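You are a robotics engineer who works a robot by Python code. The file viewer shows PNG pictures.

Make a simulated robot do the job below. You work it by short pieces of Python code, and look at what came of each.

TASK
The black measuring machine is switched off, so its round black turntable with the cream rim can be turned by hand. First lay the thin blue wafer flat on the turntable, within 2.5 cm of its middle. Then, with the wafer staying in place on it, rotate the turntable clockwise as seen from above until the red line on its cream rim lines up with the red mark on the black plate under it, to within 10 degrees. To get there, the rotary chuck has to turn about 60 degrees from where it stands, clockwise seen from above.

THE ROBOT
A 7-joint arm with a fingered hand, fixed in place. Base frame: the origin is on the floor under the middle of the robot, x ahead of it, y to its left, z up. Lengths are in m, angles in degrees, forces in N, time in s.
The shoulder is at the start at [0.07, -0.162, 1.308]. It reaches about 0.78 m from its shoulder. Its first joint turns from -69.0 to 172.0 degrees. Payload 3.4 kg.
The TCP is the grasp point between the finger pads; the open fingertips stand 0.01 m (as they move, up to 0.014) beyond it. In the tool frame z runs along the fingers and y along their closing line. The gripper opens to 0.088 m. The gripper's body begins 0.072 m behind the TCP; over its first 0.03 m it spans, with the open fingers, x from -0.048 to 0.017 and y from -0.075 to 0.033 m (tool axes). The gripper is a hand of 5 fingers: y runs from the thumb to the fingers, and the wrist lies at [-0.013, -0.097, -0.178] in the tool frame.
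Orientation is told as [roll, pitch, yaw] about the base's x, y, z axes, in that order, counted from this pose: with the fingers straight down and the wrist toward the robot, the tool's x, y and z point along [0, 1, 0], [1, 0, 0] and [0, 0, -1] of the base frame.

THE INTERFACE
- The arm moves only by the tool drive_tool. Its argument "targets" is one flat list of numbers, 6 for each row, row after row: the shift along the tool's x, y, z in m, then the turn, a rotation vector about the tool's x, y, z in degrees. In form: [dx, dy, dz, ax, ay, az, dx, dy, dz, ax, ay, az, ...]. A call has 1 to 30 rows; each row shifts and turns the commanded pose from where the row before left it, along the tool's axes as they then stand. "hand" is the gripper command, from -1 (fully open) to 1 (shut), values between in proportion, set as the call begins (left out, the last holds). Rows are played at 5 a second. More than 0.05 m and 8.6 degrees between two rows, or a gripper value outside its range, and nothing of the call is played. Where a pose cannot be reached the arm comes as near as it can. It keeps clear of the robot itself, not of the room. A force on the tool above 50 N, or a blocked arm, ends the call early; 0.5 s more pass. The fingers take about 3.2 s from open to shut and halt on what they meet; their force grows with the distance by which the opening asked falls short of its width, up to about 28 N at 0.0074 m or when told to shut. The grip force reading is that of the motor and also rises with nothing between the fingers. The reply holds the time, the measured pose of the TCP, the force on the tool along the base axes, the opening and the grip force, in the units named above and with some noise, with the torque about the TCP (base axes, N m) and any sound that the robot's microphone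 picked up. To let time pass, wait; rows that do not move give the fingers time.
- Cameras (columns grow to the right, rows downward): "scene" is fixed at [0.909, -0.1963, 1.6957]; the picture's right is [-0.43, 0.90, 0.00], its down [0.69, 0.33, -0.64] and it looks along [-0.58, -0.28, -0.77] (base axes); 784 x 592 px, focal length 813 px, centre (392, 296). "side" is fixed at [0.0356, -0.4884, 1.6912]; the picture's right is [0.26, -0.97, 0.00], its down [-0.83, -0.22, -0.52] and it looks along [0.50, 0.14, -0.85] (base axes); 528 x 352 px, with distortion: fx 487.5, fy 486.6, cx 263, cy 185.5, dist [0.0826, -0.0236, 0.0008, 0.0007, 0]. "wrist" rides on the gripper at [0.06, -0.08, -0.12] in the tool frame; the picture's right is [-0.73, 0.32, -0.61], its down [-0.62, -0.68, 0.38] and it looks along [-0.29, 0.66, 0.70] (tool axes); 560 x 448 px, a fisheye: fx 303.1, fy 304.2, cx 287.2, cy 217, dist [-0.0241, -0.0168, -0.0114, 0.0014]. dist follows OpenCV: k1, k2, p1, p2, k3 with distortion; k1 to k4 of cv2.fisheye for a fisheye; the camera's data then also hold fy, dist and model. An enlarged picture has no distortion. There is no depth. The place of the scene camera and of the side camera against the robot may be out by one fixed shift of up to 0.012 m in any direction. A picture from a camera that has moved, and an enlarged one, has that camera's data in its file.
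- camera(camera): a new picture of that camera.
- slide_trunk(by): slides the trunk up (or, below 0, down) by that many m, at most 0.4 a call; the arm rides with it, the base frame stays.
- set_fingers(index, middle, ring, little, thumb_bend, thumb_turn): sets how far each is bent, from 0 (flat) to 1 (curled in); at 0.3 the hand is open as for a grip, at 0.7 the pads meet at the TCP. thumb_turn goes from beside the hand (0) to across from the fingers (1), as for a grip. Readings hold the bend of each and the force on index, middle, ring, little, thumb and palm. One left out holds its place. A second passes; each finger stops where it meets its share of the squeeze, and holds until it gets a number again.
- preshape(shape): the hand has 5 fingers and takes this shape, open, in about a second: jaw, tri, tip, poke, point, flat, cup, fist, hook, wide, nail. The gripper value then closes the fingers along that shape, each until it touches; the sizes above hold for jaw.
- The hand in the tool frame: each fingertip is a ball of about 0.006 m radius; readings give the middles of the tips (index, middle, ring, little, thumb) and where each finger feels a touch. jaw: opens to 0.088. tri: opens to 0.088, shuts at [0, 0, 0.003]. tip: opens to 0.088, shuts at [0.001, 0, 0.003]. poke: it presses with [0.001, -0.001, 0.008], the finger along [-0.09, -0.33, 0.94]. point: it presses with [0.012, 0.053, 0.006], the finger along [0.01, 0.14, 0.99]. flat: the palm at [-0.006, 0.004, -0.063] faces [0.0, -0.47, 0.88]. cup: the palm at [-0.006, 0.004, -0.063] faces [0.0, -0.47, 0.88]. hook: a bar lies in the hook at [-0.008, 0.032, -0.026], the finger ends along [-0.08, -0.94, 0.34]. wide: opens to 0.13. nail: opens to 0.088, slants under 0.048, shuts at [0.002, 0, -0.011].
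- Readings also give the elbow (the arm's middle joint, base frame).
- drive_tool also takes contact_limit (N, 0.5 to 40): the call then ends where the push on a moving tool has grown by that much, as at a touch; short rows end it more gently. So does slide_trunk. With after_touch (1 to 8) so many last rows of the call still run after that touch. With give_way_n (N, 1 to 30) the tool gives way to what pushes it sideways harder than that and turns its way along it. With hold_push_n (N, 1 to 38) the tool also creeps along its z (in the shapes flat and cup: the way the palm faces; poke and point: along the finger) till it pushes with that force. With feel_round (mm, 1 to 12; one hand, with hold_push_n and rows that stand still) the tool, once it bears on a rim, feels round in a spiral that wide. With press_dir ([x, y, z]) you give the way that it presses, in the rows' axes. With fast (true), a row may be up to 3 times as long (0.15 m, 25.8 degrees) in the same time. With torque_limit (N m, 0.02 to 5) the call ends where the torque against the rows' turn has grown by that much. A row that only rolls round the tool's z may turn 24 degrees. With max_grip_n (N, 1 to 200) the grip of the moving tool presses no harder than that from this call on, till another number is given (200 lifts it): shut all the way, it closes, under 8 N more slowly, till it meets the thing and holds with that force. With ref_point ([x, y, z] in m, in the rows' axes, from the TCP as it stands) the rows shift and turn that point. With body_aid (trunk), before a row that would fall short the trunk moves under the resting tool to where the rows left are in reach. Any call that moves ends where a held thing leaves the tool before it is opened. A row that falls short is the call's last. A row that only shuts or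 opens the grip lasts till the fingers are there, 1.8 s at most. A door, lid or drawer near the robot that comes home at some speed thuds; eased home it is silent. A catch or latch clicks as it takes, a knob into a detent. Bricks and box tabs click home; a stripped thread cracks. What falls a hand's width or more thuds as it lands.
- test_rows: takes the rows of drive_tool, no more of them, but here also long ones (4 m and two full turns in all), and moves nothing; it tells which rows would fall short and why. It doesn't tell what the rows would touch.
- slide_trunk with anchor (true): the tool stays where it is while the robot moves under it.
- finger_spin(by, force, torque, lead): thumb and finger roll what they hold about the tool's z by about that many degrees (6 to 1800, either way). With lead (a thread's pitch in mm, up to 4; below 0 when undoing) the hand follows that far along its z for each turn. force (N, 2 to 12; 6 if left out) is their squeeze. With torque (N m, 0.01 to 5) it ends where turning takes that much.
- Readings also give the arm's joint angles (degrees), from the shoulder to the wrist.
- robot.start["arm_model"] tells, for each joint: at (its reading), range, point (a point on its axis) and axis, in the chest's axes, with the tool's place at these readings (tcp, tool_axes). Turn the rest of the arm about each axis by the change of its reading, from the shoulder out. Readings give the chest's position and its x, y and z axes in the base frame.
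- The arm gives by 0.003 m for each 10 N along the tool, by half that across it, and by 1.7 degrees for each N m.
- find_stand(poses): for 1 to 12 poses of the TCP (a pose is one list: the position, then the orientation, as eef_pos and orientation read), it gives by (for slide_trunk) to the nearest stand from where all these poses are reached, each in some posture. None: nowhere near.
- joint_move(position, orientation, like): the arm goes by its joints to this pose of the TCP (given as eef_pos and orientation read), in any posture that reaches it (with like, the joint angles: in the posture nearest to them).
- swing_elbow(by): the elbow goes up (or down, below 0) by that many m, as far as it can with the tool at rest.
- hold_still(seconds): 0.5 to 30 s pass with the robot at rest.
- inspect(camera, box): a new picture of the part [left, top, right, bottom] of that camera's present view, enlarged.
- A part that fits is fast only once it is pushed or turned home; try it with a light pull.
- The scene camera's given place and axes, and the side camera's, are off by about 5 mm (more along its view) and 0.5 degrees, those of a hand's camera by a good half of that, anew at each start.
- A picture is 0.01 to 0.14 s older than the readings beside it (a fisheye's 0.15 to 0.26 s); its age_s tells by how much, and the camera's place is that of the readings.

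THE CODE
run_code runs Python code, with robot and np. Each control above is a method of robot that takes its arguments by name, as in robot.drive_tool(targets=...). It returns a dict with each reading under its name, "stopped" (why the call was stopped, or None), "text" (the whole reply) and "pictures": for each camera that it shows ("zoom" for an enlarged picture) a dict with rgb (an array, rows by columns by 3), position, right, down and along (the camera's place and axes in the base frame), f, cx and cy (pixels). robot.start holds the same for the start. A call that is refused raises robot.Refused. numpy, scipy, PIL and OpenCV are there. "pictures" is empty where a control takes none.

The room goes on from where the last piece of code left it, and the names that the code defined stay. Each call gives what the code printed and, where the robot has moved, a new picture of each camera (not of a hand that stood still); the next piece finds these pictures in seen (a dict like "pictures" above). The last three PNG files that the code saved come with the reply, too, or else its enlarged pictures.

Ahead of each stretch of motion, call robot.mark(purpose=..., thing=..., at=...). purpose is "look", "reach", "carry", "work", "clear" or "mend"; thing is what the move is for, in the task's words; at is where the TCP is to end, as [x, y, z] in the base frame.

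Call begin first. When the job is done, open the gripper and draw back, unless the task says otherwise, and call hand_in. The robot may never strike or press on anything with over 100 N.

Request:
begin()

```text
The code runs in /workdir/runs/start0.
t: 0.0
eef_pos: [0.4498, -0.0854, 1.2665]
orientation: [0.2, 0.0, 0.0]
ft_force: [0.3, -0.5, -0.5]
wrist_torque: [-0.01, 0.04, -0.01]
opening: 0.0876
grasp_force: 0.1
shape: jaw
bend: [0.3, 0.3, 0.3, 0.3, 0.3, 0.97]
finger forces: [0.1, 0.0, 0.1, 0.0, 0.0, 0.0]
fingertips: [[0.005, 0.0491, 0.0017], [-0.0093, 0.0507, 0.0028], [-0.0233, 0.0499, -0.0005], [-0.036, 0.0484, -0.0163], [-0.0003, -0.0504, 0.0002]]
joint angles: [137.9, 38.7, -116.6, 124.2, 86.0, -68.9, 84.3]
elbow: [0.2494, -0.3361, 1.4891]
trunk travel left (down, up): [-0.794, 0.146]
chest position: [0.0007, -0.0016, 1.3088]
chest axes: [[1.0, 0.0002, -0.0006], [-0.0002, 1.0, 0.0015], [0.0006, -0.0015, 1.0]]
at 0 s; pictures: scene, wrist, side
```

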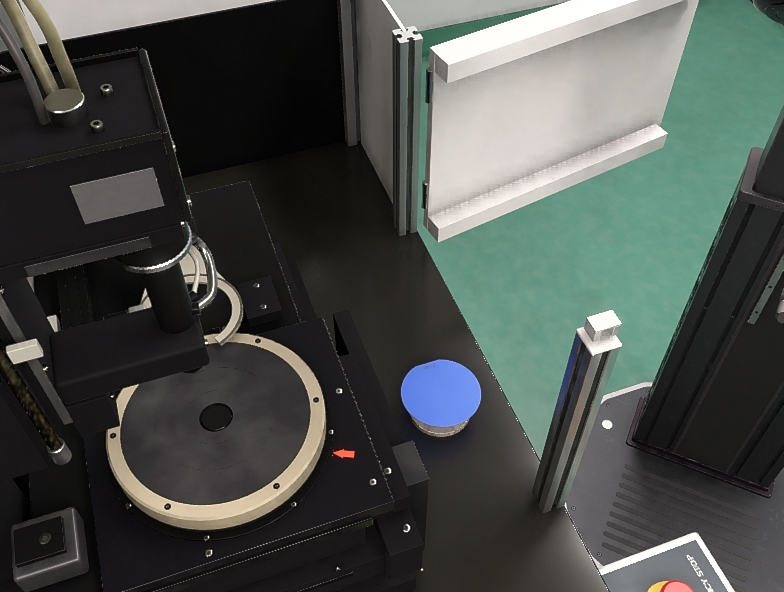

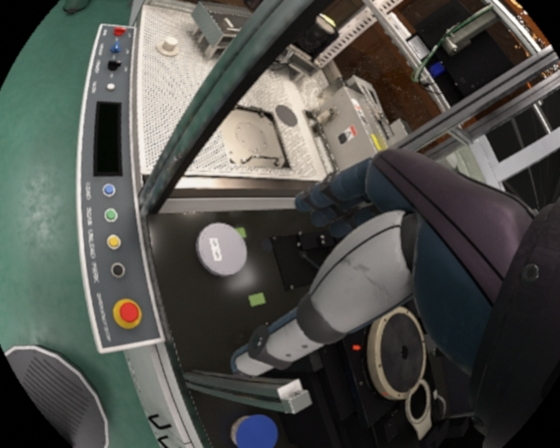

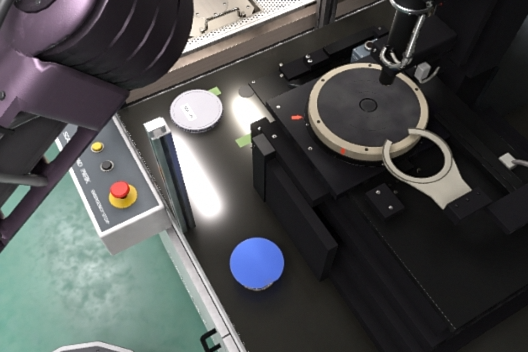

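```python
import json
print({k:(v if k!='pictures' else None) for k,v in robot.start.items()})
for c,p in robot.start['pictures'].items():
    print(c,{k:v for k,v in p.items() if k!='rgb'})
from PIL import Image
def save(p,n): Image.fromarray(np.asarray(p['rgb']).astype(np.uint8)).save(n)
Z={}
for n,c,b in [('sw','scene',[380,345,500,450]),('sidew','side',[215,225,305,305]),('st','scene',[90,310,390,560])]:
    r=robot.inspect(camera=c,box=b); Z[n]=r['pictures']['zoom']; save(Z[n],n+'.png'); print(n,{k:v for k,v in Z[n].items() if k!='rgb'},Z[n]['rgb'].shape)
```

```text
{'stopped': None, 'text': 't: 0.0\neef_pos: [0.4498, -0.0854, 1.2665]\norientation: [0.2, 0.0, 0.0]\nft_force: [0.3, -0.5, -0.5]\nwrist_torque: [-0.01, 0.04, -0.01]\nopening: 0.0876\ngrasp_force: 0.1\nshape: jaw\nbend: [0.3, 0.3, 0.3, 0.3, 0.3, 0.97]\nfinger forces: [0.1, 0.0, 0.1, 0.0, 0.0, 0.0]\nfingertips: [[0.005, 0.0491, 0.0017], [-0.0093, 0.0507, 0.0028], [-0.0233, 0.0499, -0.0005], [-0.036, 0.0484, -0.0163], [-0.0003, -0.0504, 0.0002]]\njoint angles: [137.9, 38.7, -116.6, 124.2, 86.0, -68.9, 84.3]\nelbow: [0.2494, -0.3361, 1.4891]\ntrunk travel left (down, up): [-0.794, 0.146]\nchest position: [0.0007, -0.0016, 1.3088]\nchest axes: [[1.0, 0.0002, -0.0006], [-0.0002, 1.0, 0.0015], [0.0006, -0.0015, 1.0]]', 't': 0.0, 'eef_pos': [0.4498, -0.0854, 1.2665], 'orientation': [0.2, 0.0, 0.0], 'ft_force': [0.3, -0.5, -0.5], 'wrist_torque': [-0.01, 0.04, -0.01], 'opening': 0.0876, 'grasp_force': 0.1, 'shape': 'jaw', 'bend': [0.3, 0.3, 0.3, 0.3, 0.3, 0.97], 'finger forces': [0.1, 0.0, 0.1, 0.0, 0.0, 0.0], 'fingertips': [[0.005, 0.0491, 0.0017], [-0.0093, 0.0507, 0.0028], [-0.0233, 0.0499, -0.0005], [-0.036, 0.0484, -0.0163], [-0.0003, -0.0504, 0.0002]], 'joint angles': [137.9, 38.7, -116.6, 124.2, 86.0, -68.9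, 84.3], 'elbow': [0.2494, -0.3361, 1.4891], 'trunk travel left (down, up)': [-0.794, 0.146], 'chest position': [0.0007, -0.0016, 1.3088], 'chest axes': [[1.0, 0.0002, -0.0006], [-0.0002, 1.0, 0.0015], [0.0006, -0.0015, 1.0]], 'pictures': None, 'arm_model': {'at': [137.94, 38.66, -116.64, 124.2, 85.99, -68.94, 84.26], 'range': [[-66.0, 170.0], [-23.0, 147.0], [-147.0, 147.0], [2.0, 144.0], [-164.0, 164.0], [-81.0, 81.0], [-172.0, 172.0]], 'point': [[0.0692, -0.0931, 0.0002], [0.0692, -0.1597, 0.0003], [0.1177, -0.2175, 0.0541], [0.2509, -0.3325, 0.183], [0.2989, -0.2585, 0.1791], [0.3505, -0.0938, 0.1378], [0.3836, -0.0939, 0.0939]], 'axis': [[0.0, -1.0, 0.0015], [0.7428, -0.001, -0.6695], [0.5227, -0.6239, 0.581], [-0.4765, 0.3513, 0.806], [0.2908, 0.9281, -0.2326], [0.7943, -0.0987, 0.5995], [0.6023, -0.0016, -0.7983]], 'slides': [False, False, False, False, False, False, False], 'tcp': [0.4475, -0.0815, -0.04], 'tool_axes': [[-0.0001, 1.0, -0.0021], [1.0, 0.0001, 0.0006], [0.0006, -0.0021, -1.0]]}}
scene {'position': array([ 0.909 , -0.1963,  1.6957]), 'right': array([-0.4324,  0.9017,  0.    ]), 'down': array([ 0.6914,  0.3315, -0.642 ]), 'along': array([-0.5788, -0.2776, -0.7667]), 'f': 813.3, 'cx': 392.0, 'cy': 296.0, 'age_s': 0.074}
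wrist {'position': array([ 0.3675, -0.0255,  1.3865]), 'right': array([ 0.3247, -0.7258,  0.6065]), 'down': array([-0.6815, -0.6242, -0.3821]), 'along': array([ 0.6559, -0.2892, -0.6973]), 'f': 303.1, 'cx': 287.2, 'cy': 217.0, 'fy': 304.2, 'dist': array([-0.0241, -0.0168, -0.0114,  0.0014]), 'model': 'fisheye', 'age_s': 0.189}
side {'position': array([ 0.0356, -0.4884,  1.6912]), 'right': array([ 0.2604, -0.9655,  0.    ]), 'down': array([-0.8251, -0.2225, -0.5193]), 'along': array([ 0.5014,  0.1352, -0.8546]), 'f': 487.5, 'cx': 263.0, 'cy': 185.5, 'fy': 486.6, 'dist': array([ 0.0826, -0.0236,  0.0008,  0.0007,  0.    ]), 'model': 'radial', 'age_s': 0.069}
sw {'position': array([ 0.909 , -0.1963,  1.6957]), 'right': array([-0.4324,  0.9017,  0.    ]), 'down': array([ 0.6914,  0.3315, -0.642 ]), 'along': array([-0.5788, -0.2776, -0.7667]), 'f': 4585.2, 'cx': 121.4, 'cy': -276.3, 'age_s': 0.074} (592, 784, 3)
sidew {'position': array([ 0.0356, -0.4884,  1.6912]), 'right': array([ 0.2604, -0.9655,  0.    ]), 'down': array([-0.8251, -0.2225, -0.5193]), 'along': array([ 0.5014,  0.1352, -0.8546]), 'f': 2168.9, 'cx': 277.3, 'cy': -175.9, 'age_s': 0.069} (354, 528, 3)
st {'position': array([ 0.909 , -0.1963,  1.6957]), 'right': array([-0.4324,  0.9017,  0.    ]), 'down': array([ 0.6914,  0.3315, -0.642 ]), 'along': array([-0.5788, -0.2776, -0.7667]), 'f': 1925.8, 'cx': 751.9, 'cy': -33.2, 'age_s': 0.074} (592, 784, 3)
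at 0 s; pictures: sw.png, sidew.png, st.png
```

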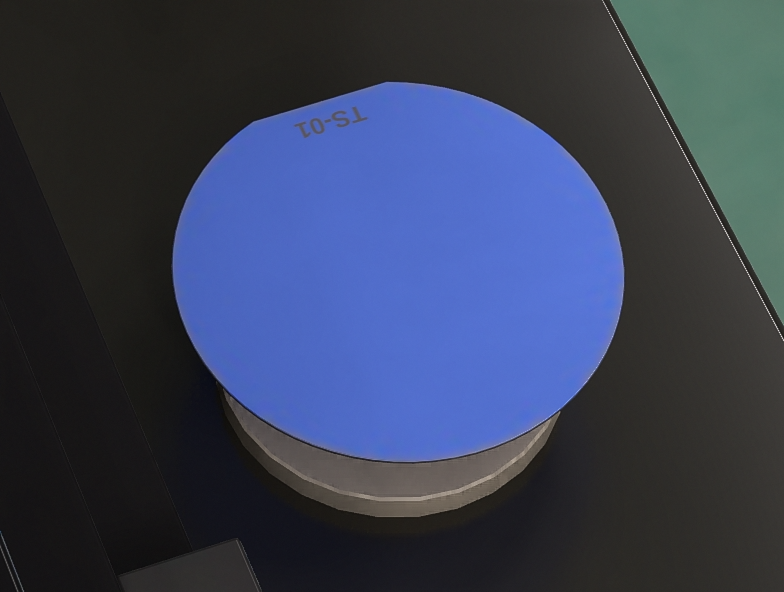

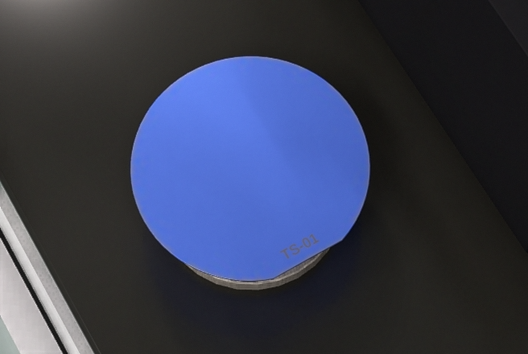

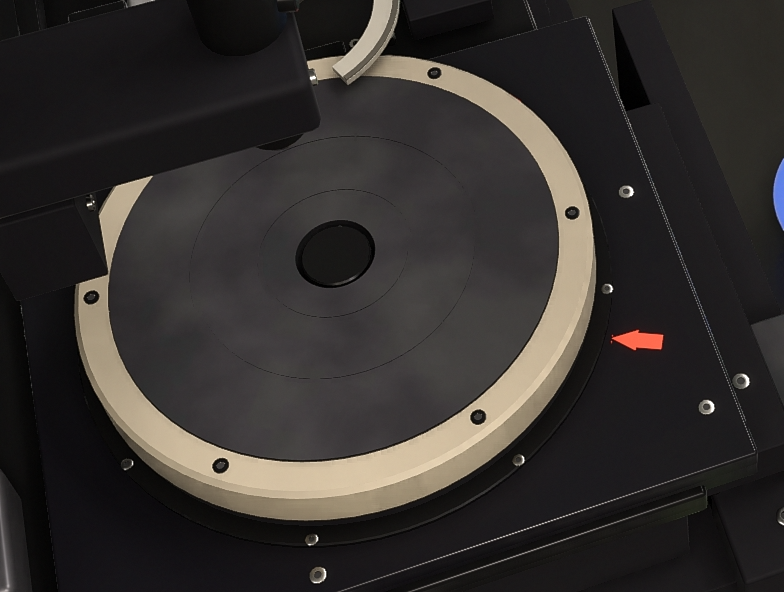

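```python
for n,c,b in [('sidet','side',[275,45,465,185]),('sideo','side',[290,0,528,230]),('wt','wrist',[330,280,470,448])]:
    r=robot.inspect(camera=c,box=b); Z[n]=r['pictures']['zoom']; save(Z[n],n+'.png'); print(n,{k:v for k,v in Z[n].items() if k!='rgb'},Z[n]['rgb'].shape)
for n in ['sidet','sideo','wt']:
    a=(np.asarray(Z[n]['rgb'])/255.)**0.6*255
    im=Image.fromarray(a.astype(np.uint8)); im=im.resize((im.width*2,im.height*2),Image.LANCZOS); im.save(n+'.png')
```

```text
sidet {'position': array([ 0.0356, -0.4884,  1.6912]), 'right': array([ 0.2604, -0.9655,  0.    ]), 'down': array([-0.8251, -0.2225, -0.5193]), 'along': array([ 0.5014,  0.1352, -0.8546]), 'f': 1238.5, 'cx': -4.3, 'cy': 355.3, 'age_s': 0.069} (354, 528, 3)
sideo {'position': array([ 0.0356, -0.4884,  1.6912]), 'right': array([ 0.2604, -0.9655,  0.    ]), 'down': array([-0.8251, -0.2225, -0.5193]), 'along': array([ 0.5014,  0.1352, -0.8546]), 'f': 755.9, 'cx': 101.3, 'cy': 285.0, 'age_s': 0.069} (354, 528, 3)
wt {'position': array([ 0.3675, -0.0255,  1.3865]), 'right': array([ 0.3247, -0.7258,  0.6065]), 'down': array([-0.6815, -0.6242, -0.3821]), 'along': array([ 0.6559, -0.2892, -0.6973]), 'f': 516.8, 'cx': -23.5, 'cy': -109.6, 'age_s': 0.189} (560, 560, 3)
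at 0 s; pictures: sidet.png, sideo.png, wt.png
```

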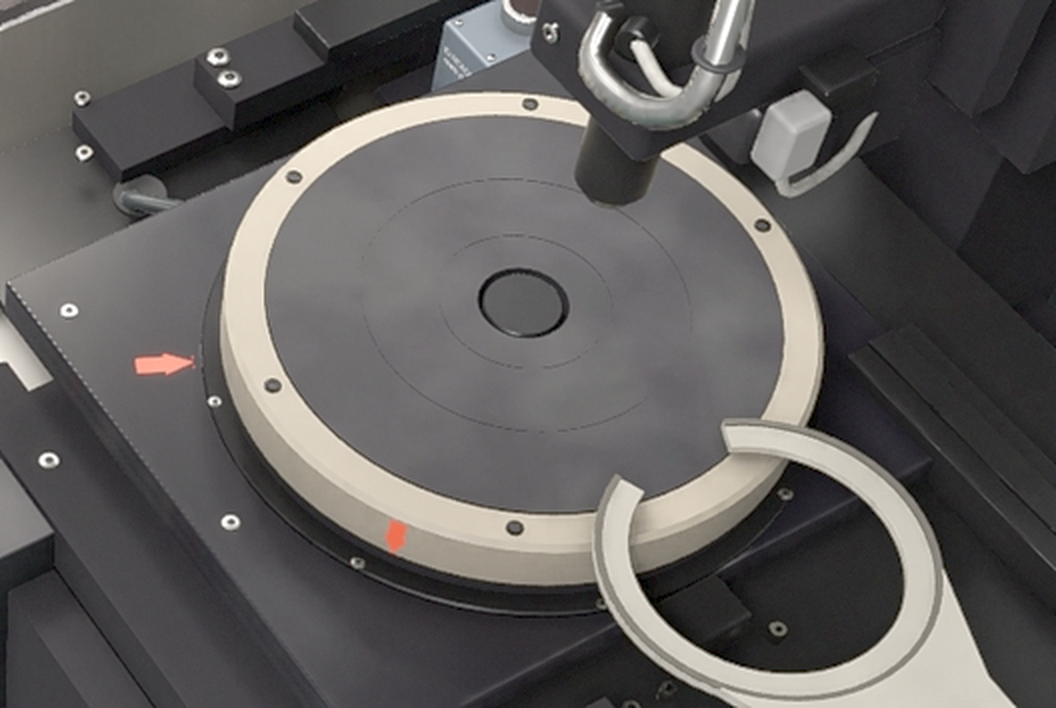

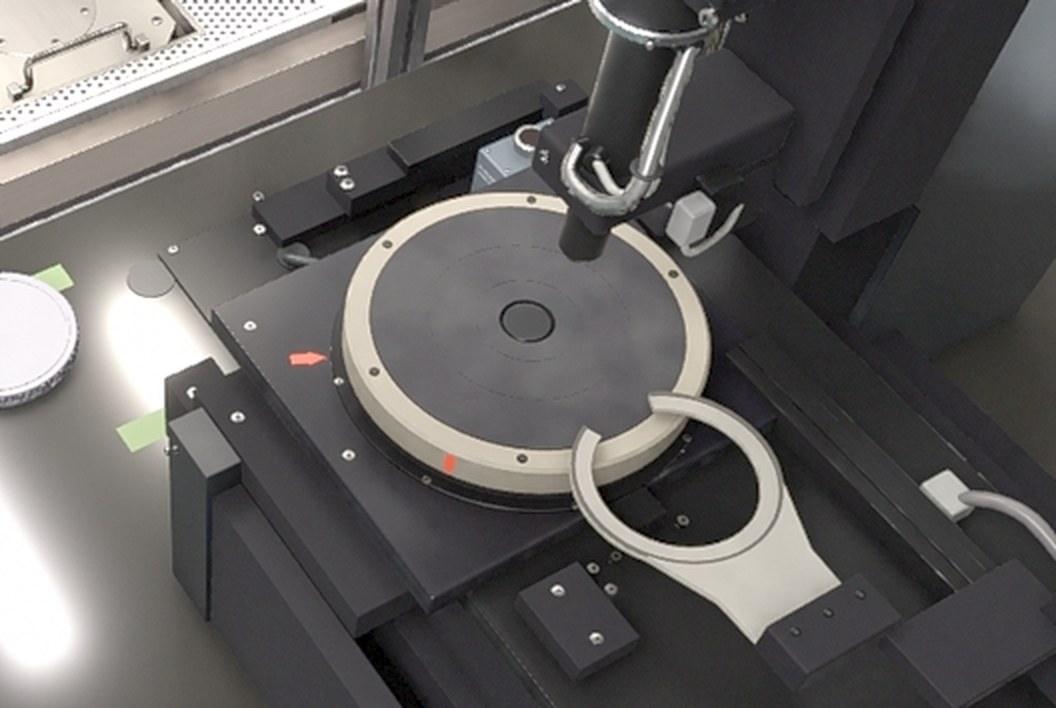

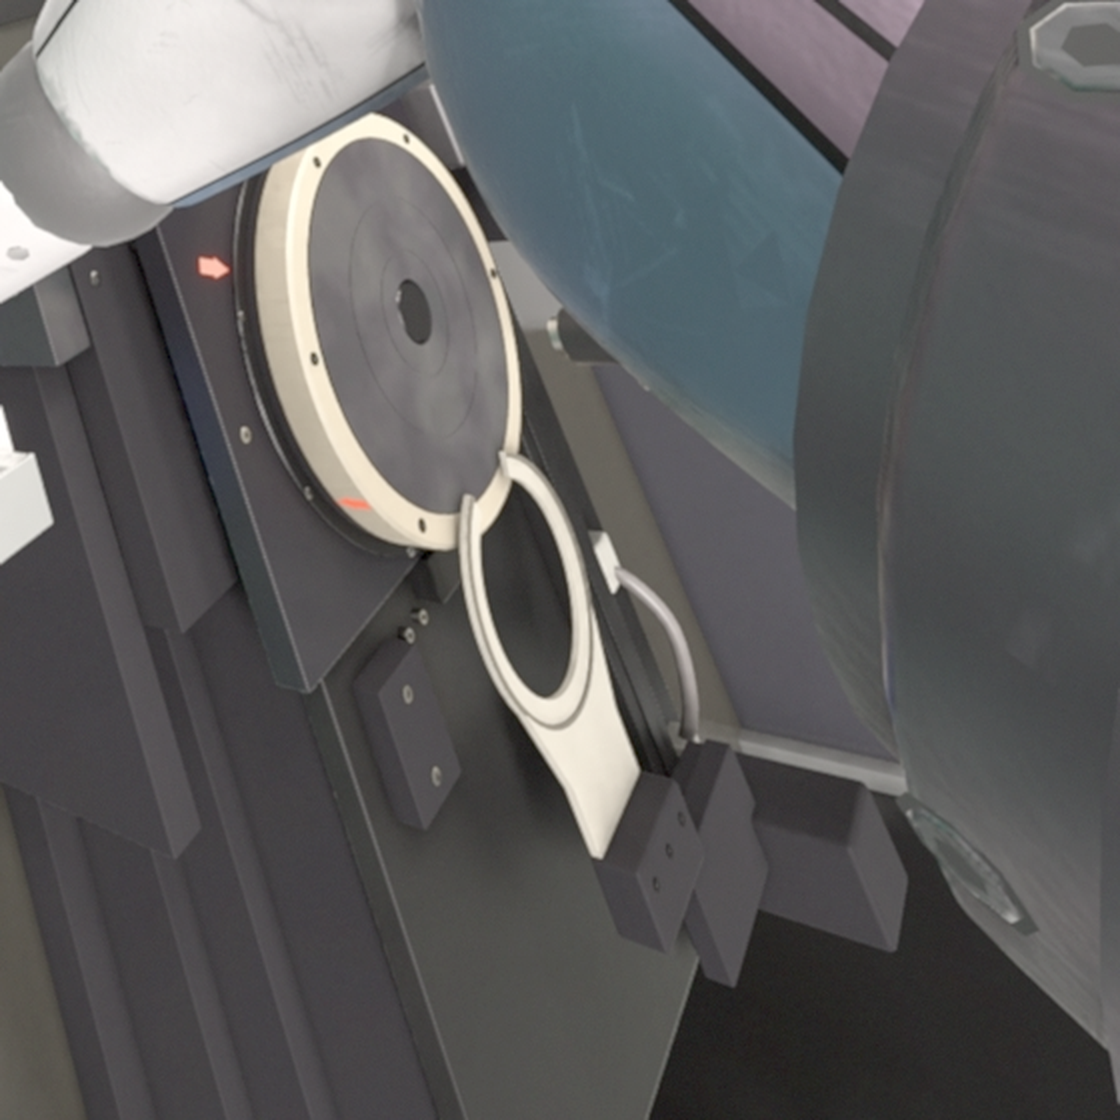

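```python
import cv2
from scipy.optimize import least_squares
from scipy.spatial.transform import Rotation as Rot
np.set_printoptions(precision=4,suppress=True,linewidth=160)
def Rm(p): 
    M=np.stack([p['right'],p['down'],p['along']],1).astype(float); U,_,V=np.linalg.svd(M); return U@V
def Km(p): return np.array([[p['f'],0,p['cx']],[0,p.get('fy',p['f']),p['cy']],[0,0,1.]])
def ray(p,u,v):
    pt=np.array([[[u,v]]],float)
    m=p.get('model')
    if m=='fisheye': n=cv2.fisheye.undistortPoints(pt,Km(p),np.array(p['dist'],float))[0,0]
    elif m=='radial': n=cv2.undistortPoints(pt,Km(p),np.array(p['dist'],float))[0,0]
    else: n=[(u-p['cx'])/p['f'],(v-p['cy'])/p.get('fy',p['f'])]
    d=Rm(p)@np.array([n[0],n[1],1.]); return np.array(p['position'],float),d/np.linalg.norm(d)
def proj(p,X):
    X=np.atleast_2d(X).astype(float); c=(X-p['position'])@Rm(p)
    m=p.get('model')
    if m=='fisheye': return cv2.fisheye.projectPoints(c[None],np.zeros(3),np.zeros(3),Km(p),np.array(p['dist'],float))[0][0]
    if m=='radial': return cv2.projectPoints(c,np.zeros(3),np.zeros(3),Km(p),np.array(p['dist'],float))[0][:,0]
    return np.stack([p['f']*c[:,0]/c[:,2]+p['cx'],p.get('fy',p['f'])*c[:,1]/c[:,2]+p['cy']],1)
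def tri(*obs):
    A=np.zeros((3,3));b=np.zeros(3);rs=[ray(*o) for o in obs]
    for o,d in rs: M=np.eye(3)-np.outer(d,d);A+=M;b+=M@o
    X=np.linalg.solve(A,b)
    return X,np.array([np.linalg.norm(np.cross(X-o,d)) for o,d in rs])
def onz(p,u,v,z):
    o,d=ray(p,u,v); return o+d*(z-o[2])/d[2]
S0=robot.start['pictures']
st,sidet,wt=Z['st'],Z['sidet'],Z['wt']
print('centre',tri((st,335,254),(sidet,523/2,302/2),(wt,414/2,311/2)))
print('centre',tri((st,335,254),(sidet,523/2,302/2)))
print('arrow tip',tri((st,612,339),(sidet,194/2,362/2),(wt,230/2,270/2)))
print('arrow tail',tri((st,663,342),(sidet,136/2,366/2),(wt,199/2,265/2)))
print('screw',tri((st,572,213),(sidet,273/2,385/2),(wt,314/2,358/2)))
print('screw',tri((st,434,73),(sidet,515/2,527/2),(wt,422/2,525/2)))
print('screw',tri((st,478,416),(sidet,294/2,177/2),(wt,317/2,162/2)))
print('screw',tri((st,221,465),(sidet,530/2,104/2),(wt,406/2,138/2)))
print('screw',tri((st,91,297),(sidet,763/2,226/2),(wt,494/2,272/2)))
print('wafer flat a',tri((Z['sw'],253,122),(Z['sidew'],343,240)))
print('wafer flat b',tri((Z['sw'],387,82),(Z['sidew'],273,278)))
print('wafer c',tri((S0['scene'],441,393),(S0['side'],257,263),(S0['wrist'],256,433)))
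print('post',tri((S0['scene'],603,321),(S0['side'],154,125),(S0['wrist'],290,389)))
```

```text
centre (array([ 0.6149, -0.5198,  1.0486]), array([0.0079, 0.0019, 0.009 ]))
centre (array([ 0.6199, -0.5175,  1.0428]), array([0.0007, 0.0007]))
arrow tip (array([ 0.5865, -0.4149,  1.0181]), array([0.0087, 0.002 , 0.0097]))
arrow tail (array([ 0.5793, -0.3957,  1.0175]), array([0.008 , 0.0018, 0.009 ]))
screw (array([ 0.5583, -0.4454,  1.0486]), array([0.0079, 0.0017, 0.0088]))
screw (array([ 0.5222, -0.5312,  1.0484]), array([0.0078, 0.0016, 0.0086]))
screw (array([ 0.6507, -0.434 ,  1.0485]), array([0.0079, 0.002 , 0.0091]))
screw (array([ 0.7074, -0.5082,  1.048 ]), array([0.0079, 0.0019, 0.0092]))
screw (array([ 0.6715, -0.5944,  1.0479]), array([0.008 , 0.0017, 0.009 ]))
wafer flat a (array([ 0.3515, -0.4309,  0.8322]), array([0.0006, 0.0006]))
wafer flat b (array([ 0.3281, -0.4074,  0.8325]), array([0.0003, 0.0003]))
wafer c (array([ 0.3725, -0.3877,  0.8373]), array([0.0056, 0.0026, 0.0062]))
post (array([ 0.4266, -0.2192,  1.1276]), array([0.0016, 0.0016, 0.0023]))
at 0 s; pictures: none, as the robot has not moved
```

```python
def zoom(n,c,b,g=0.6,s=None):
    r=robot.inspect(camera=c,box=b); Z[n]=r['pictures']['zoom']
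    a=(np.asarray(Z[n]['rgb'])/255.)**g*255
    im=Image.fromarray(a.astype(np.uint8))
    if s is None: s=1 if c=='scene' else 2
    if s!=1: im=im.resize((int(im.width*s),int(im.height*s)),Image.LANCZOS)
    im.save(n+'.png'); return Z[n]
zoom('h1','scene',[0,190,300,420],0.5)
zoom('h2','scene',[0,0,400,300],0.5)
zoom('h3','side',[350,0,500,100],0.5)
```

```text
at 0 s; pictures: h1.png, h2.png, h3.png
```

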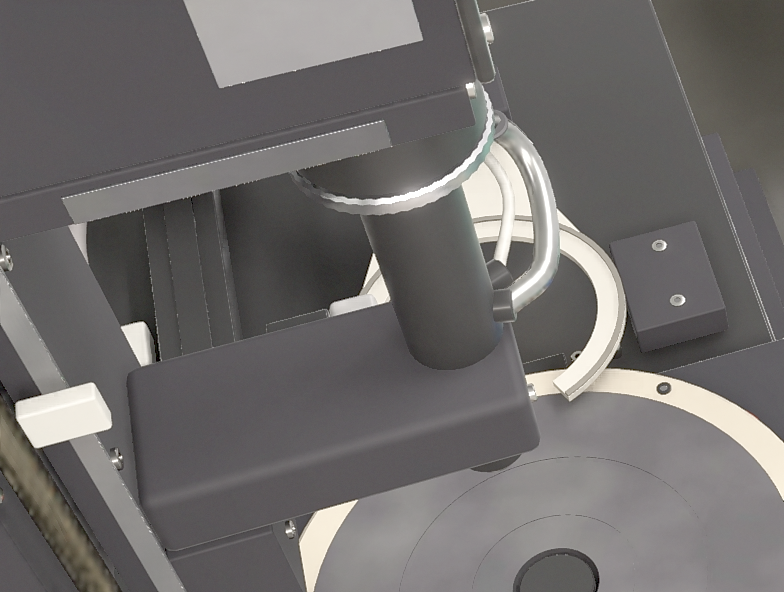

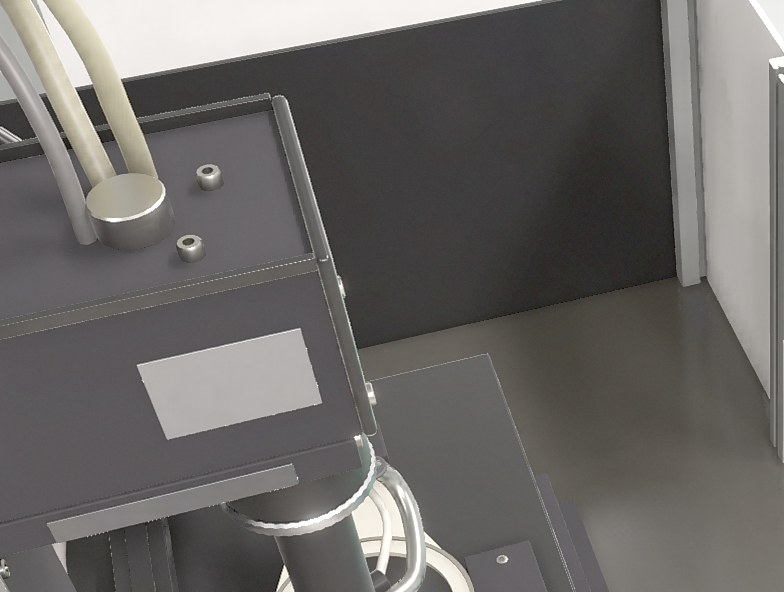

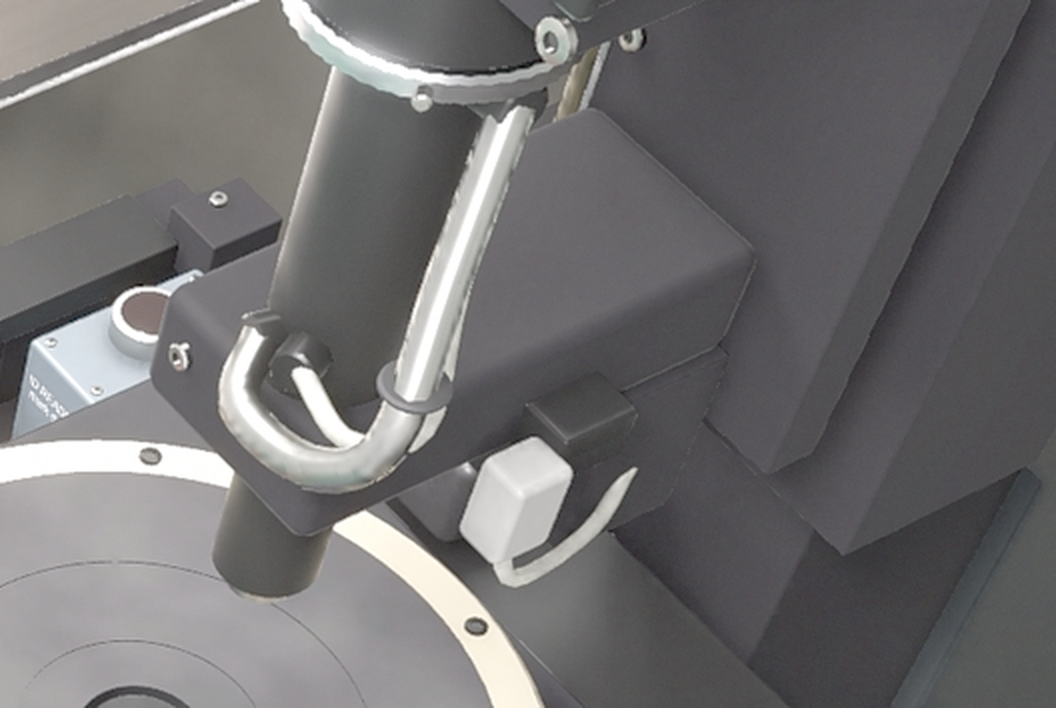

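```python
h1,h2,h3=Z['h1'],Z['h2'],Z['h3']
print('front screw',tri((h1,532,393),(h3,178/2,356/2)))
print('bracket top far back (x+)',tri((h1,147,500),(h3,594/2,108/2)))
print('bracket top near back',tri((h1,130,372),(h3,752/2,250/2)))
print('bracket top front x+',tri((h1,527,408),(h3,174/2,293/2)))
print('bracket bot front x+',tri((h1,538,445),(h3,152/2,378/2)))
print('lens bottom',tri((h1,494,450),(h3,265/2,560/2)))
print('lens bottom',tri((wt,556/2,333/2),(h3,263/2,570/2)))
print('fork tip',tri((h1,568,392),(sidet,617/2,476/2)))
print('housing screw',tri((h1,488,28),(h3,553/2,40/2)))
print('clip',tri((h1,500,125),(h3,415/2,385/2)))
print('pipe end',tri((h1,512,305),(h3,258/2,328/2)))
print('blk screw',tri((h1,659,245),(Z['sideo'],597/2,638/2)),tri((h1,678,300),(Z['sideo'],558/2,590/2)))
print('plate screws',tri((st,626,191),(sidet,231/2,522/2)),tri((st,707,407),(sidet,69/2,311/2)))
zoom('a','side',[100,90,350,300],0.5)
zoom('b','scene',[300,280,680,592],0.5)
zoom('c','wrist',[160,340,340,448],0.6)
```

```text
front screw (array([ 0.6173, -0.504 ,  1.1637]), array([0.0004, 0.0004]))
bracket top far back (x+) (array([ 0.7058, -0.5802,  1.1738]), array([0.0012, 0.0012]))
bracket top near back (array([ 0.6701, -0.6172,  1.1732]), array([0.0009, 0.0009]))
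bracket top front x+ (array([ 0.627 , -0.4991,  1.171 ]), array([0.0016, 0.0016]))
bracket bot front x+ (array([ 0.6256, -0.4996,  1.1486]), array([0.0007, 0.0007]))
lens bottom (array([ 0.6148, -0.533 ,  1.1119]), array([0.0014, 0.0014]))
lens bottom (array([ 0.6018, -0.5334,  1.1214]), array([0.001, 0.001]))
fork tip (array([ 0.5488, -0.5575,  1.0502]), array([0.0006, 0.0006]))
housing screw (array([ 0.5743, -0.5403,  1.2787]), array([0.0147, 0.0147]))
clip (array([ 0.5617, -0.5451,  1.2163]), array([0.0026, 0.0026]))
pipe end (array([ 0.6038, -0.517 ,  1.1864]), array([0.0014, 0.0014]))
blk screw (array([ 0.4456, -0.5856,  1.0144]), array([0.0004, 0.0004])) (array([ 0.4685, -0.5622,  1.0148]), array([0.0006, 0.0006]))
plate screws (array([ 0.5269, -0.439 ,  1.0116]), array([0.0004, 0.0004])) (array([ 0.6017, -0.3637,  1.0119]), array([0.0006, 0.0006]))
at 0 s; pictures: a.png, b.png, c.png
```

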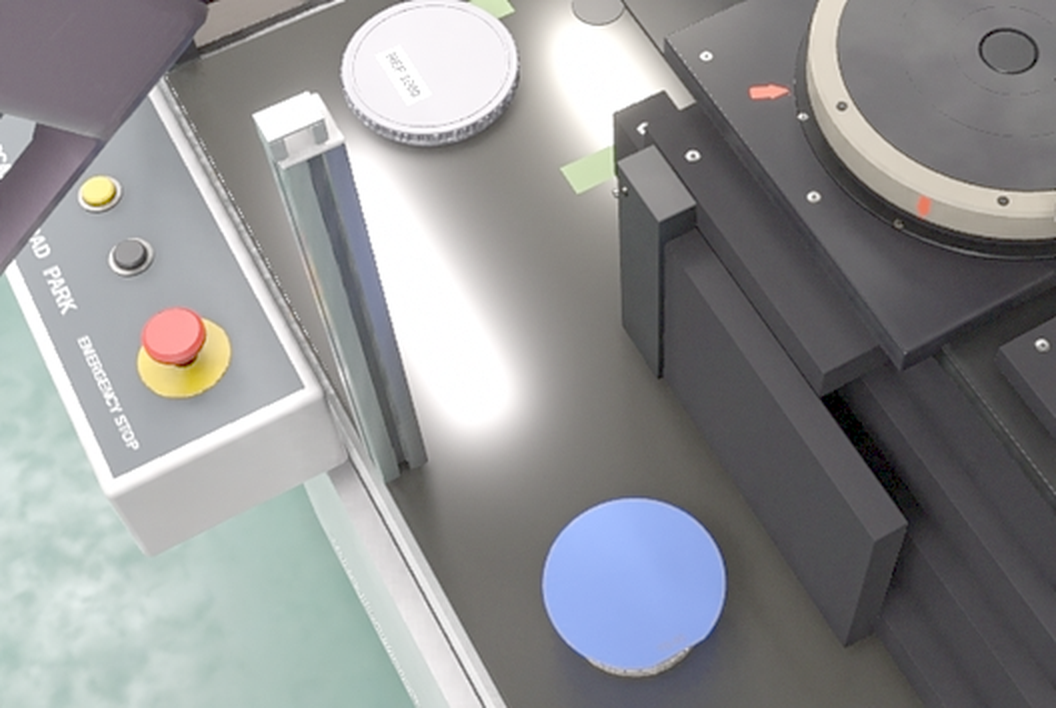

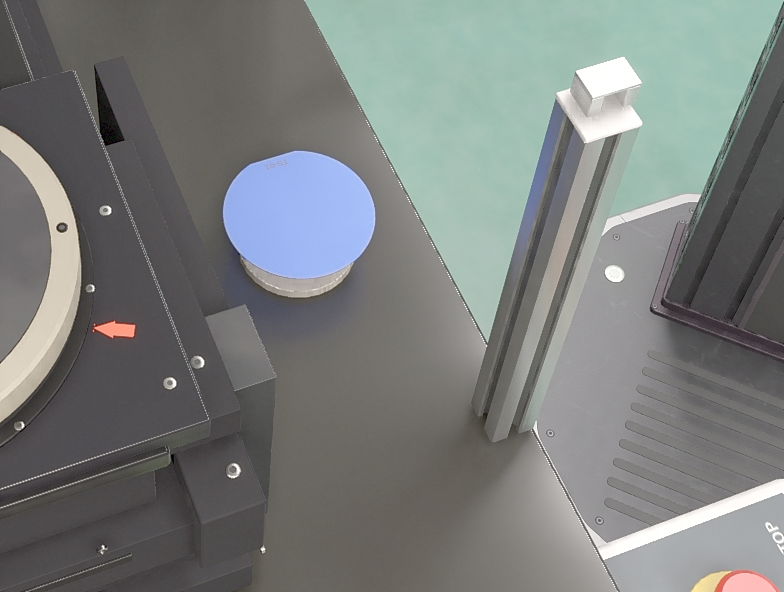

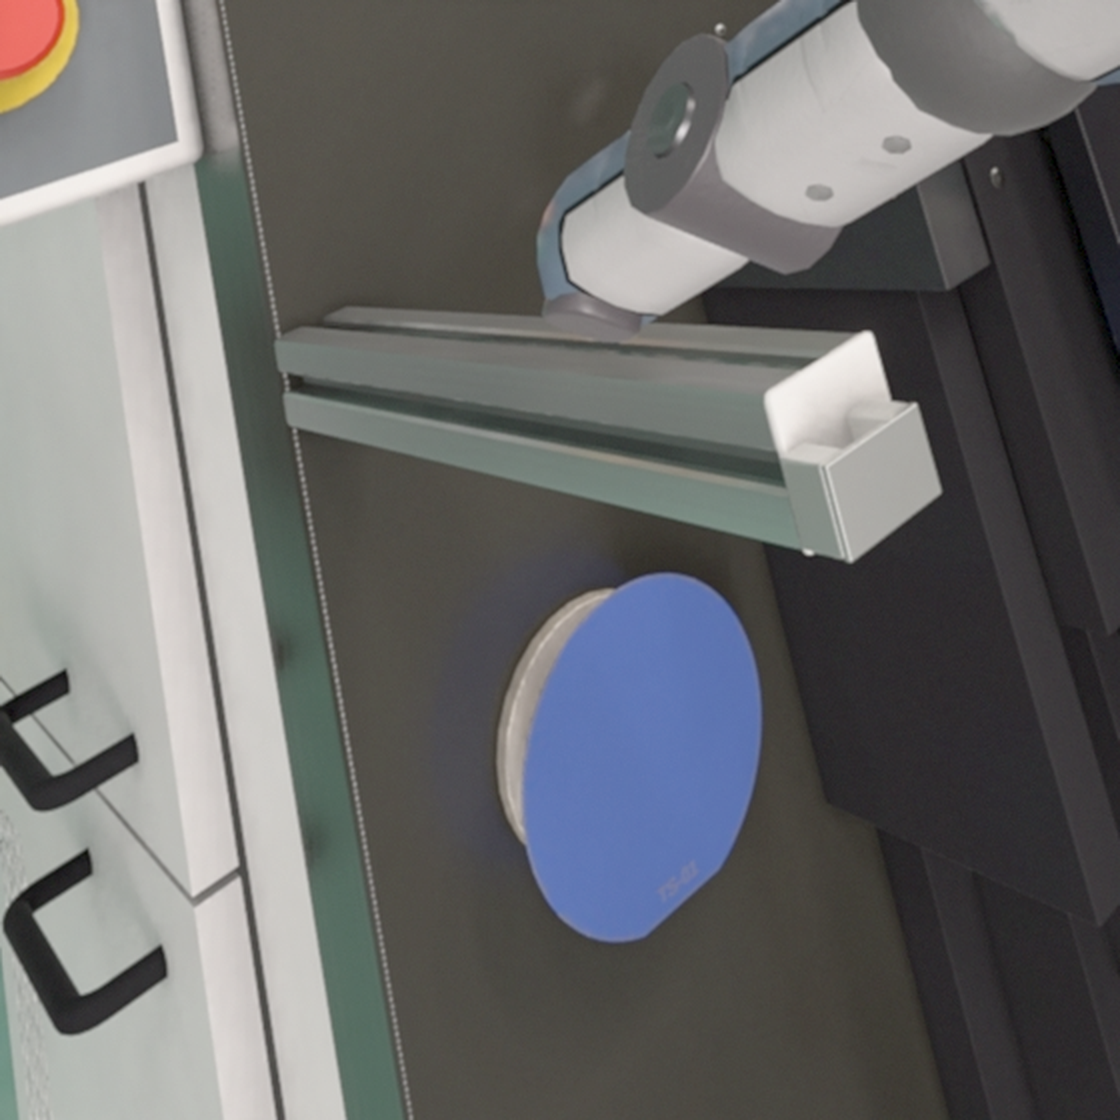

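```python
def patch(cam,X,half,base=None):
    p=base or CUR[cam]; u,v=proj(p,X)[0]; H,W=p['rgb'].shape[:2]
    if not(0<=u<W and 0<=v<H): return None
    b=[int(max(0,u-half)),int(max(0,v-half)),int(min(W,u+half)),int(min(H,v+half))]
    return robot.inspect(camera=cam,box=b)['pictures']['zoom']
CUR=dict(S0)
a_,b_,c_=Z['a'],Z['b'],Z['c']
OBS0={
 's1':[(st,572,213),(sidet,273/2,385/2),(wt,314/2,358/2)],
 's2':[(st,434,73),(sidet,515/2,527/2),(wt,422/2,525/2)],
 's3':[(st,478,416),(sidet,294/2,177/2),(wt,317/2,162/2)],
 's4':[(st,221,465),(sidet,530/2,104/2),(wt,406/2,138/2)],
 's5':[(st,91,297),(sidet,763/2,226/2),(wt,494/2,272/2)],
 'p1':[(st,626,191),(sidet,231/2,522/2),(wt,245/2,434/2)],
 'p2':[(st,707,407),(sidet,69/2,311/2),None],
 'p3':[(st,742,381),(sidet,48/2,460/2),(wt,94/2,277/2)],
 'k1':[(h1,659,245),(Z['sideo'],597/2,638/2),(wt,436/2,776/2)],
 'k2':[(h1,678,300),(Z['sideo'],558/2,590/2),(wt,407/2,694/2)],
 'wa':[(Z['sw'],253,122),(Z['sidew'],343,240),(c_,722/2,868/2)],
 'wb':[(Z['sw'],387,82),(Z['sidew'],273,278),(c_,645/2,937/2)],
 'fs':[(h1,532,393),(h3,178/2,356/2),None],
 't1':[(b_,625,58),(a_,253/2,116/2),(c_,850/2,560/2)],
 't2':[(b_,575,72),(a_,270/2,140/2),(c_,941/2,491/2)],
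}
cams=['scene','side','wrist']
PAT={}
tiles=[]
for k,obs in OBS0.items():
    row=[]
    for cam,o in zip(cams,obs):
        t=np.zeros((120,120,3),np.uint8)
        if o is not None:
            oo,d=ray(*o); X=oo+d*0.7
            half={'scene':49,'side':29,'wrist':40}[cam]
            z=patch(cam,X,half); u,v=proj(z,X)[0]; PAT[k,cam]=[z,u,v]
            t=cv2.getRectSubPix(np.ascontiguousarray(z['rgb']).astype(np.uint8),(60,60),(float(u),float(v)))
            t=cv2.resize(((t/255.)**0.6*255).astype(np.uint8),(120,120),interpolation=cv2.INTER_CUBIC)
            cv2.drawMarker(t,(60,60),(255,0,0),cv2.MARKER_CROSS,8,1); cv2.putText(t,k,(2,12),0,0.45,(0,255,0))
        row.append(t)
    tiles.append(np.vstack(row))
Image.fromarray(np.vstack([np.hstack(tiles[:8]),np.hstack(tiles[8:]+[tiles[0]*0]*(16-len(tiles)))])).save('t.png')
for k,obs in OBS0.items(): print(k,tri(*obs[:2]))
```

```text
Traceback (most recent call last):
  File "code6", line 36, in <module>
    z=patch(cam,X,half); u,v=proj(z,X)[0]; PAT[k,cam]=[z,u,v]
                             ~~~~^^^^^
  File "code3", line 17, in proj
    X=np.atleast_2d(X).astype(float); c=(X-p['position'])@Rm(p)
                                           ~^^^^^^^^^^^^
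TypeError: 'NoneType' object is not subscriptable
at 0 s; pictures: 042_zoom.png, 043_zoom.png, 044_zoom.png
```

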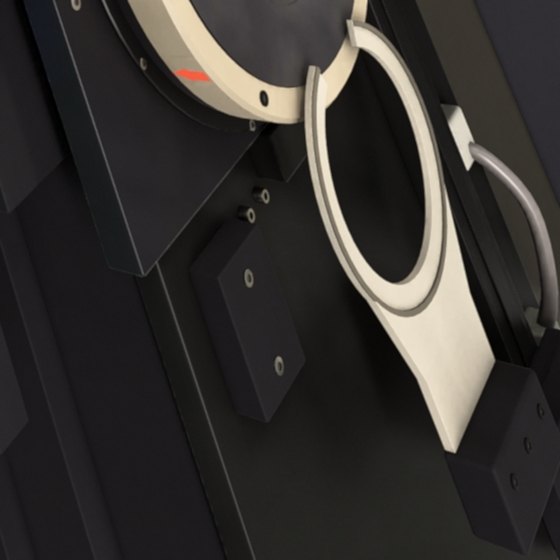

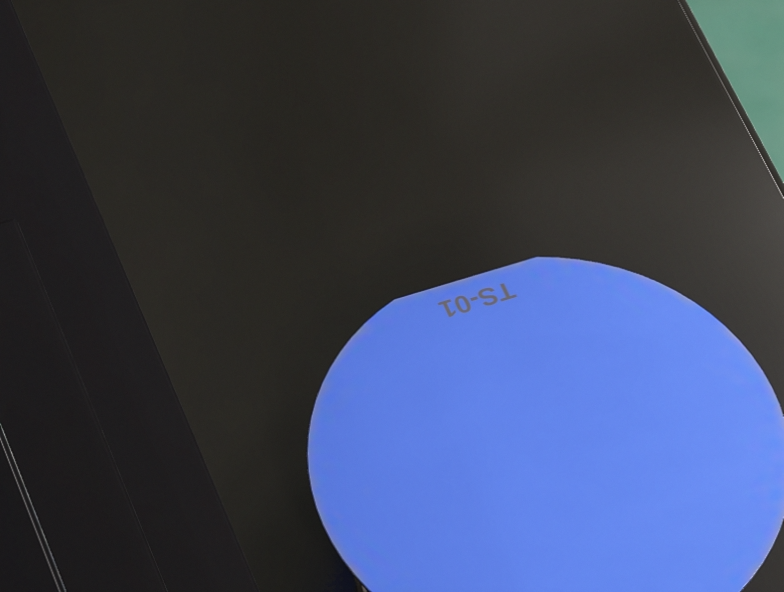

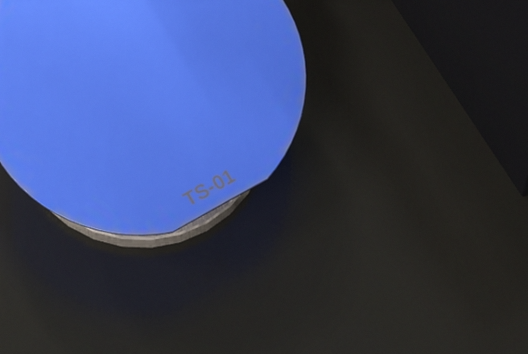

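```python
# observations: name -> list of (camname, picture, u, v)
OBS={k:[(cam,)+o for cam,o in zip(cams,obs) if o is not None] for k,obs in OBS0.items()}
def corr(cam,p,th):
    q=dict(p); R=Rm(p)
    if cam=='wrist':
        q['position']=np.array(p['position'])+R@th[15:18]; R2=R@Rot.from_rotvec(th[18:21]).as_matrix()
    else:
        i=3 if cam=='scene' else 9
        q['position']=np.array(p['position'])+th[0:3]+R@th[i:i+3]; R2=R@Rot.from_rotvec(th[i+3:i+6]).as_matrix()
    q['right'],q['down'],q['along']=R2.T; return q
d2r=np.pi/180
SIG=np.array([.005]*3+[.003,.003,.005]+[.3*d2r]*3+[.003,.003,.005]+[.3*d2r]*3+[.0018,.0018,.003]+[.18*d2r]*3)
KNOWN={}
def BA(verbose=True):
    global TH,PT,COV,names
    names=list(OBS); X0=[KNOWN[k][0] if k in KNOWN else tri(*[o[1:] for o in OBS[k]])[0] for k in names]
    def res(x,show=False):
        th=x[:21]; r=[th/SIG]; P=dict(zip(names,x[21:].reshape(-1,3)))
        for k in names:
            es=[]
            for cam,p,u,v in OBS[k]:
                q=corr(cam,p,th); o,d=ray(q,u,v); w=P[k]-o; L=np.linalg.norm(w); e=(w/L-d)*L; es.append(np.linalg.norm(e)*1000)
                r.append(e/(0.0004 if cam!='wrist' else 0.0007))
            if k in KNOWN: r.append((P[k]-KNOWN[k][0])/KNOWN[k][1])
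            if show: print(k,P[k],np.round(es,1))
        for g in (['s1','s2','s3','s4','s5'],['p1','p2'],['k1','k2'],['wa','wb']):
            z=np.array([P[k][2] for k in g]); r.append((z-z.mean())/0.0002)
        return np.concatenate(r)
    s=least_squares(res,np.r_[np.zeros(21),np.ravel(X0)],loss='soft_l1',f_scale=2.5,x_scale=0.003)
    TH=s.x[:21]; PT=dict(zip(names,s.x[21:].reshape(-1,3))); COV=np.linalg.inv(s.jac.T@s.jac)
    if verbose:
        res(s.x,True); print('th/sig',np.round(TH/SIG,1)); sd=np.sqrt(np.diag(COV))[21:].reshape(-1,3); print('sd s1',sd[0],'wa',sd[names.index('wa')])
BA()
```

```text
s1 [ 0.5514 -0.4469  1.0575] [0.6 0.6 0.1]
s2 [ 0.5153 -0.5316  1.0575] [0.3 0.2 0.3]
s3 [ 0.6425 -0.4355  1.0574] [0.3 0.3 0.5]
s4 [ 0.698  -0.5086  1.0574] [0.4 0.4 0.5]
s5 [ 0.6621 -0.5935  1.0574] [0.8 1.1 0.8]
p1 [ 0.5164 -0.443   1.0276] [0.4 0.5 0.3]
p2 [ 0.5903 -0.3694  1.0276] [0.7 0.7]
p3 [ 0.5555 -0.3714  0.9874] [0.5 0.7 0.5]
k1 [ 0.436  -0.5855  1.0324] [0.6 0.4 0.8]
k2 [ 0.4584 -0.5629  1.0324] [0.3 0.1 0.7]
wa [ 0.346  -0.4341  0.8569] [0.4 0.3 0.4]
wb [ 0.3232 -0.4112  0.8569] [0.3 0.4 0.6]
fs [ 0.6039 -0.5076  1.1747] [0.1 0.1]
t1 [ 0.4089 -0.2208  1.1481] [1.1 0.8 6. ]
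t2 [ 0.4172 -0.2404  1.1376] [ 0.9 17.4  6.1]
th/sig [-1.1 -1.3  0.1  1.6 -1.8  0.6  1.4 -0.1  1.4  2.  -0.4  2.   1.3 -1.7  0.6 -0.2 -0.5  0.2 -0.4  1.1  0.2]
sd s1 [0.003  0.0036 0.0036] wa [0.0028 0.0037 0.0051]
at 0 s; pictures: none, as the robot has not moved
```

```python
OBS.pop('t1');OBS.pop('t2');BA()
zoom('pa','scene',[540,285,670,383],1)
zoom('pb','side',[112,100,200,158],1)
zoom('pc','wrist',[250,350,340,440],1,1.5)
```

```text
s1 [ 0.5552 -0.4522  1.0497] [0.2 0.1 0.2]
s2 [ 0.519  -0.5383  1.0497] [0.  0.  0.2]
s3 [ 0.6475 -0.4405  1.0497] [0.  0.1 0.3]
s4 [ 0.704  -0.5146  1.0497] [0.1 0.2 0.2]
s5 [ 0.668  -0.6009  1.0497] [0.1 0.1 0.4]
p1 [ 0.5196 -0.4486  1.0189] [0.1 0.1 0.2]
p2 [ 0.5941 -0.3739  1.0188] [0.1 0.1]
p3 [ 0.5588 -0.3762  0.9778] [0.2 0.1 0.6]
k1 [ 0.4385 -0.5938  1.0232] [0.2 0.1 0.3]
k2 [ 0.4612 -0.5707  1.0232] [0.1 0.1 0.3]
wa [ 0.3453 -0.4411  0.843 ] [0.2 0.1 0.6]
wb [ 0.322  -0.4177  0.843 ] [0.1 0.1 0.3]
fs [ 0.6096 -0.5127  1.1695] [0.1 0.1]
th/sig [-0.7 -1.4  0.1  0.  -0.5  0.5  1.3 -0.3  0.9  0.6 -0.  -0.   0.  -0.  -0.3 -0.3 -0.4  0.1  0.4 -0.3  0.4]
sd s1 [0.0029 0.0034 0.0035] wa [0.0028 0.0035 0.0049]
at 0 s; pictures: pa.png, pb.png, pc.png
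```

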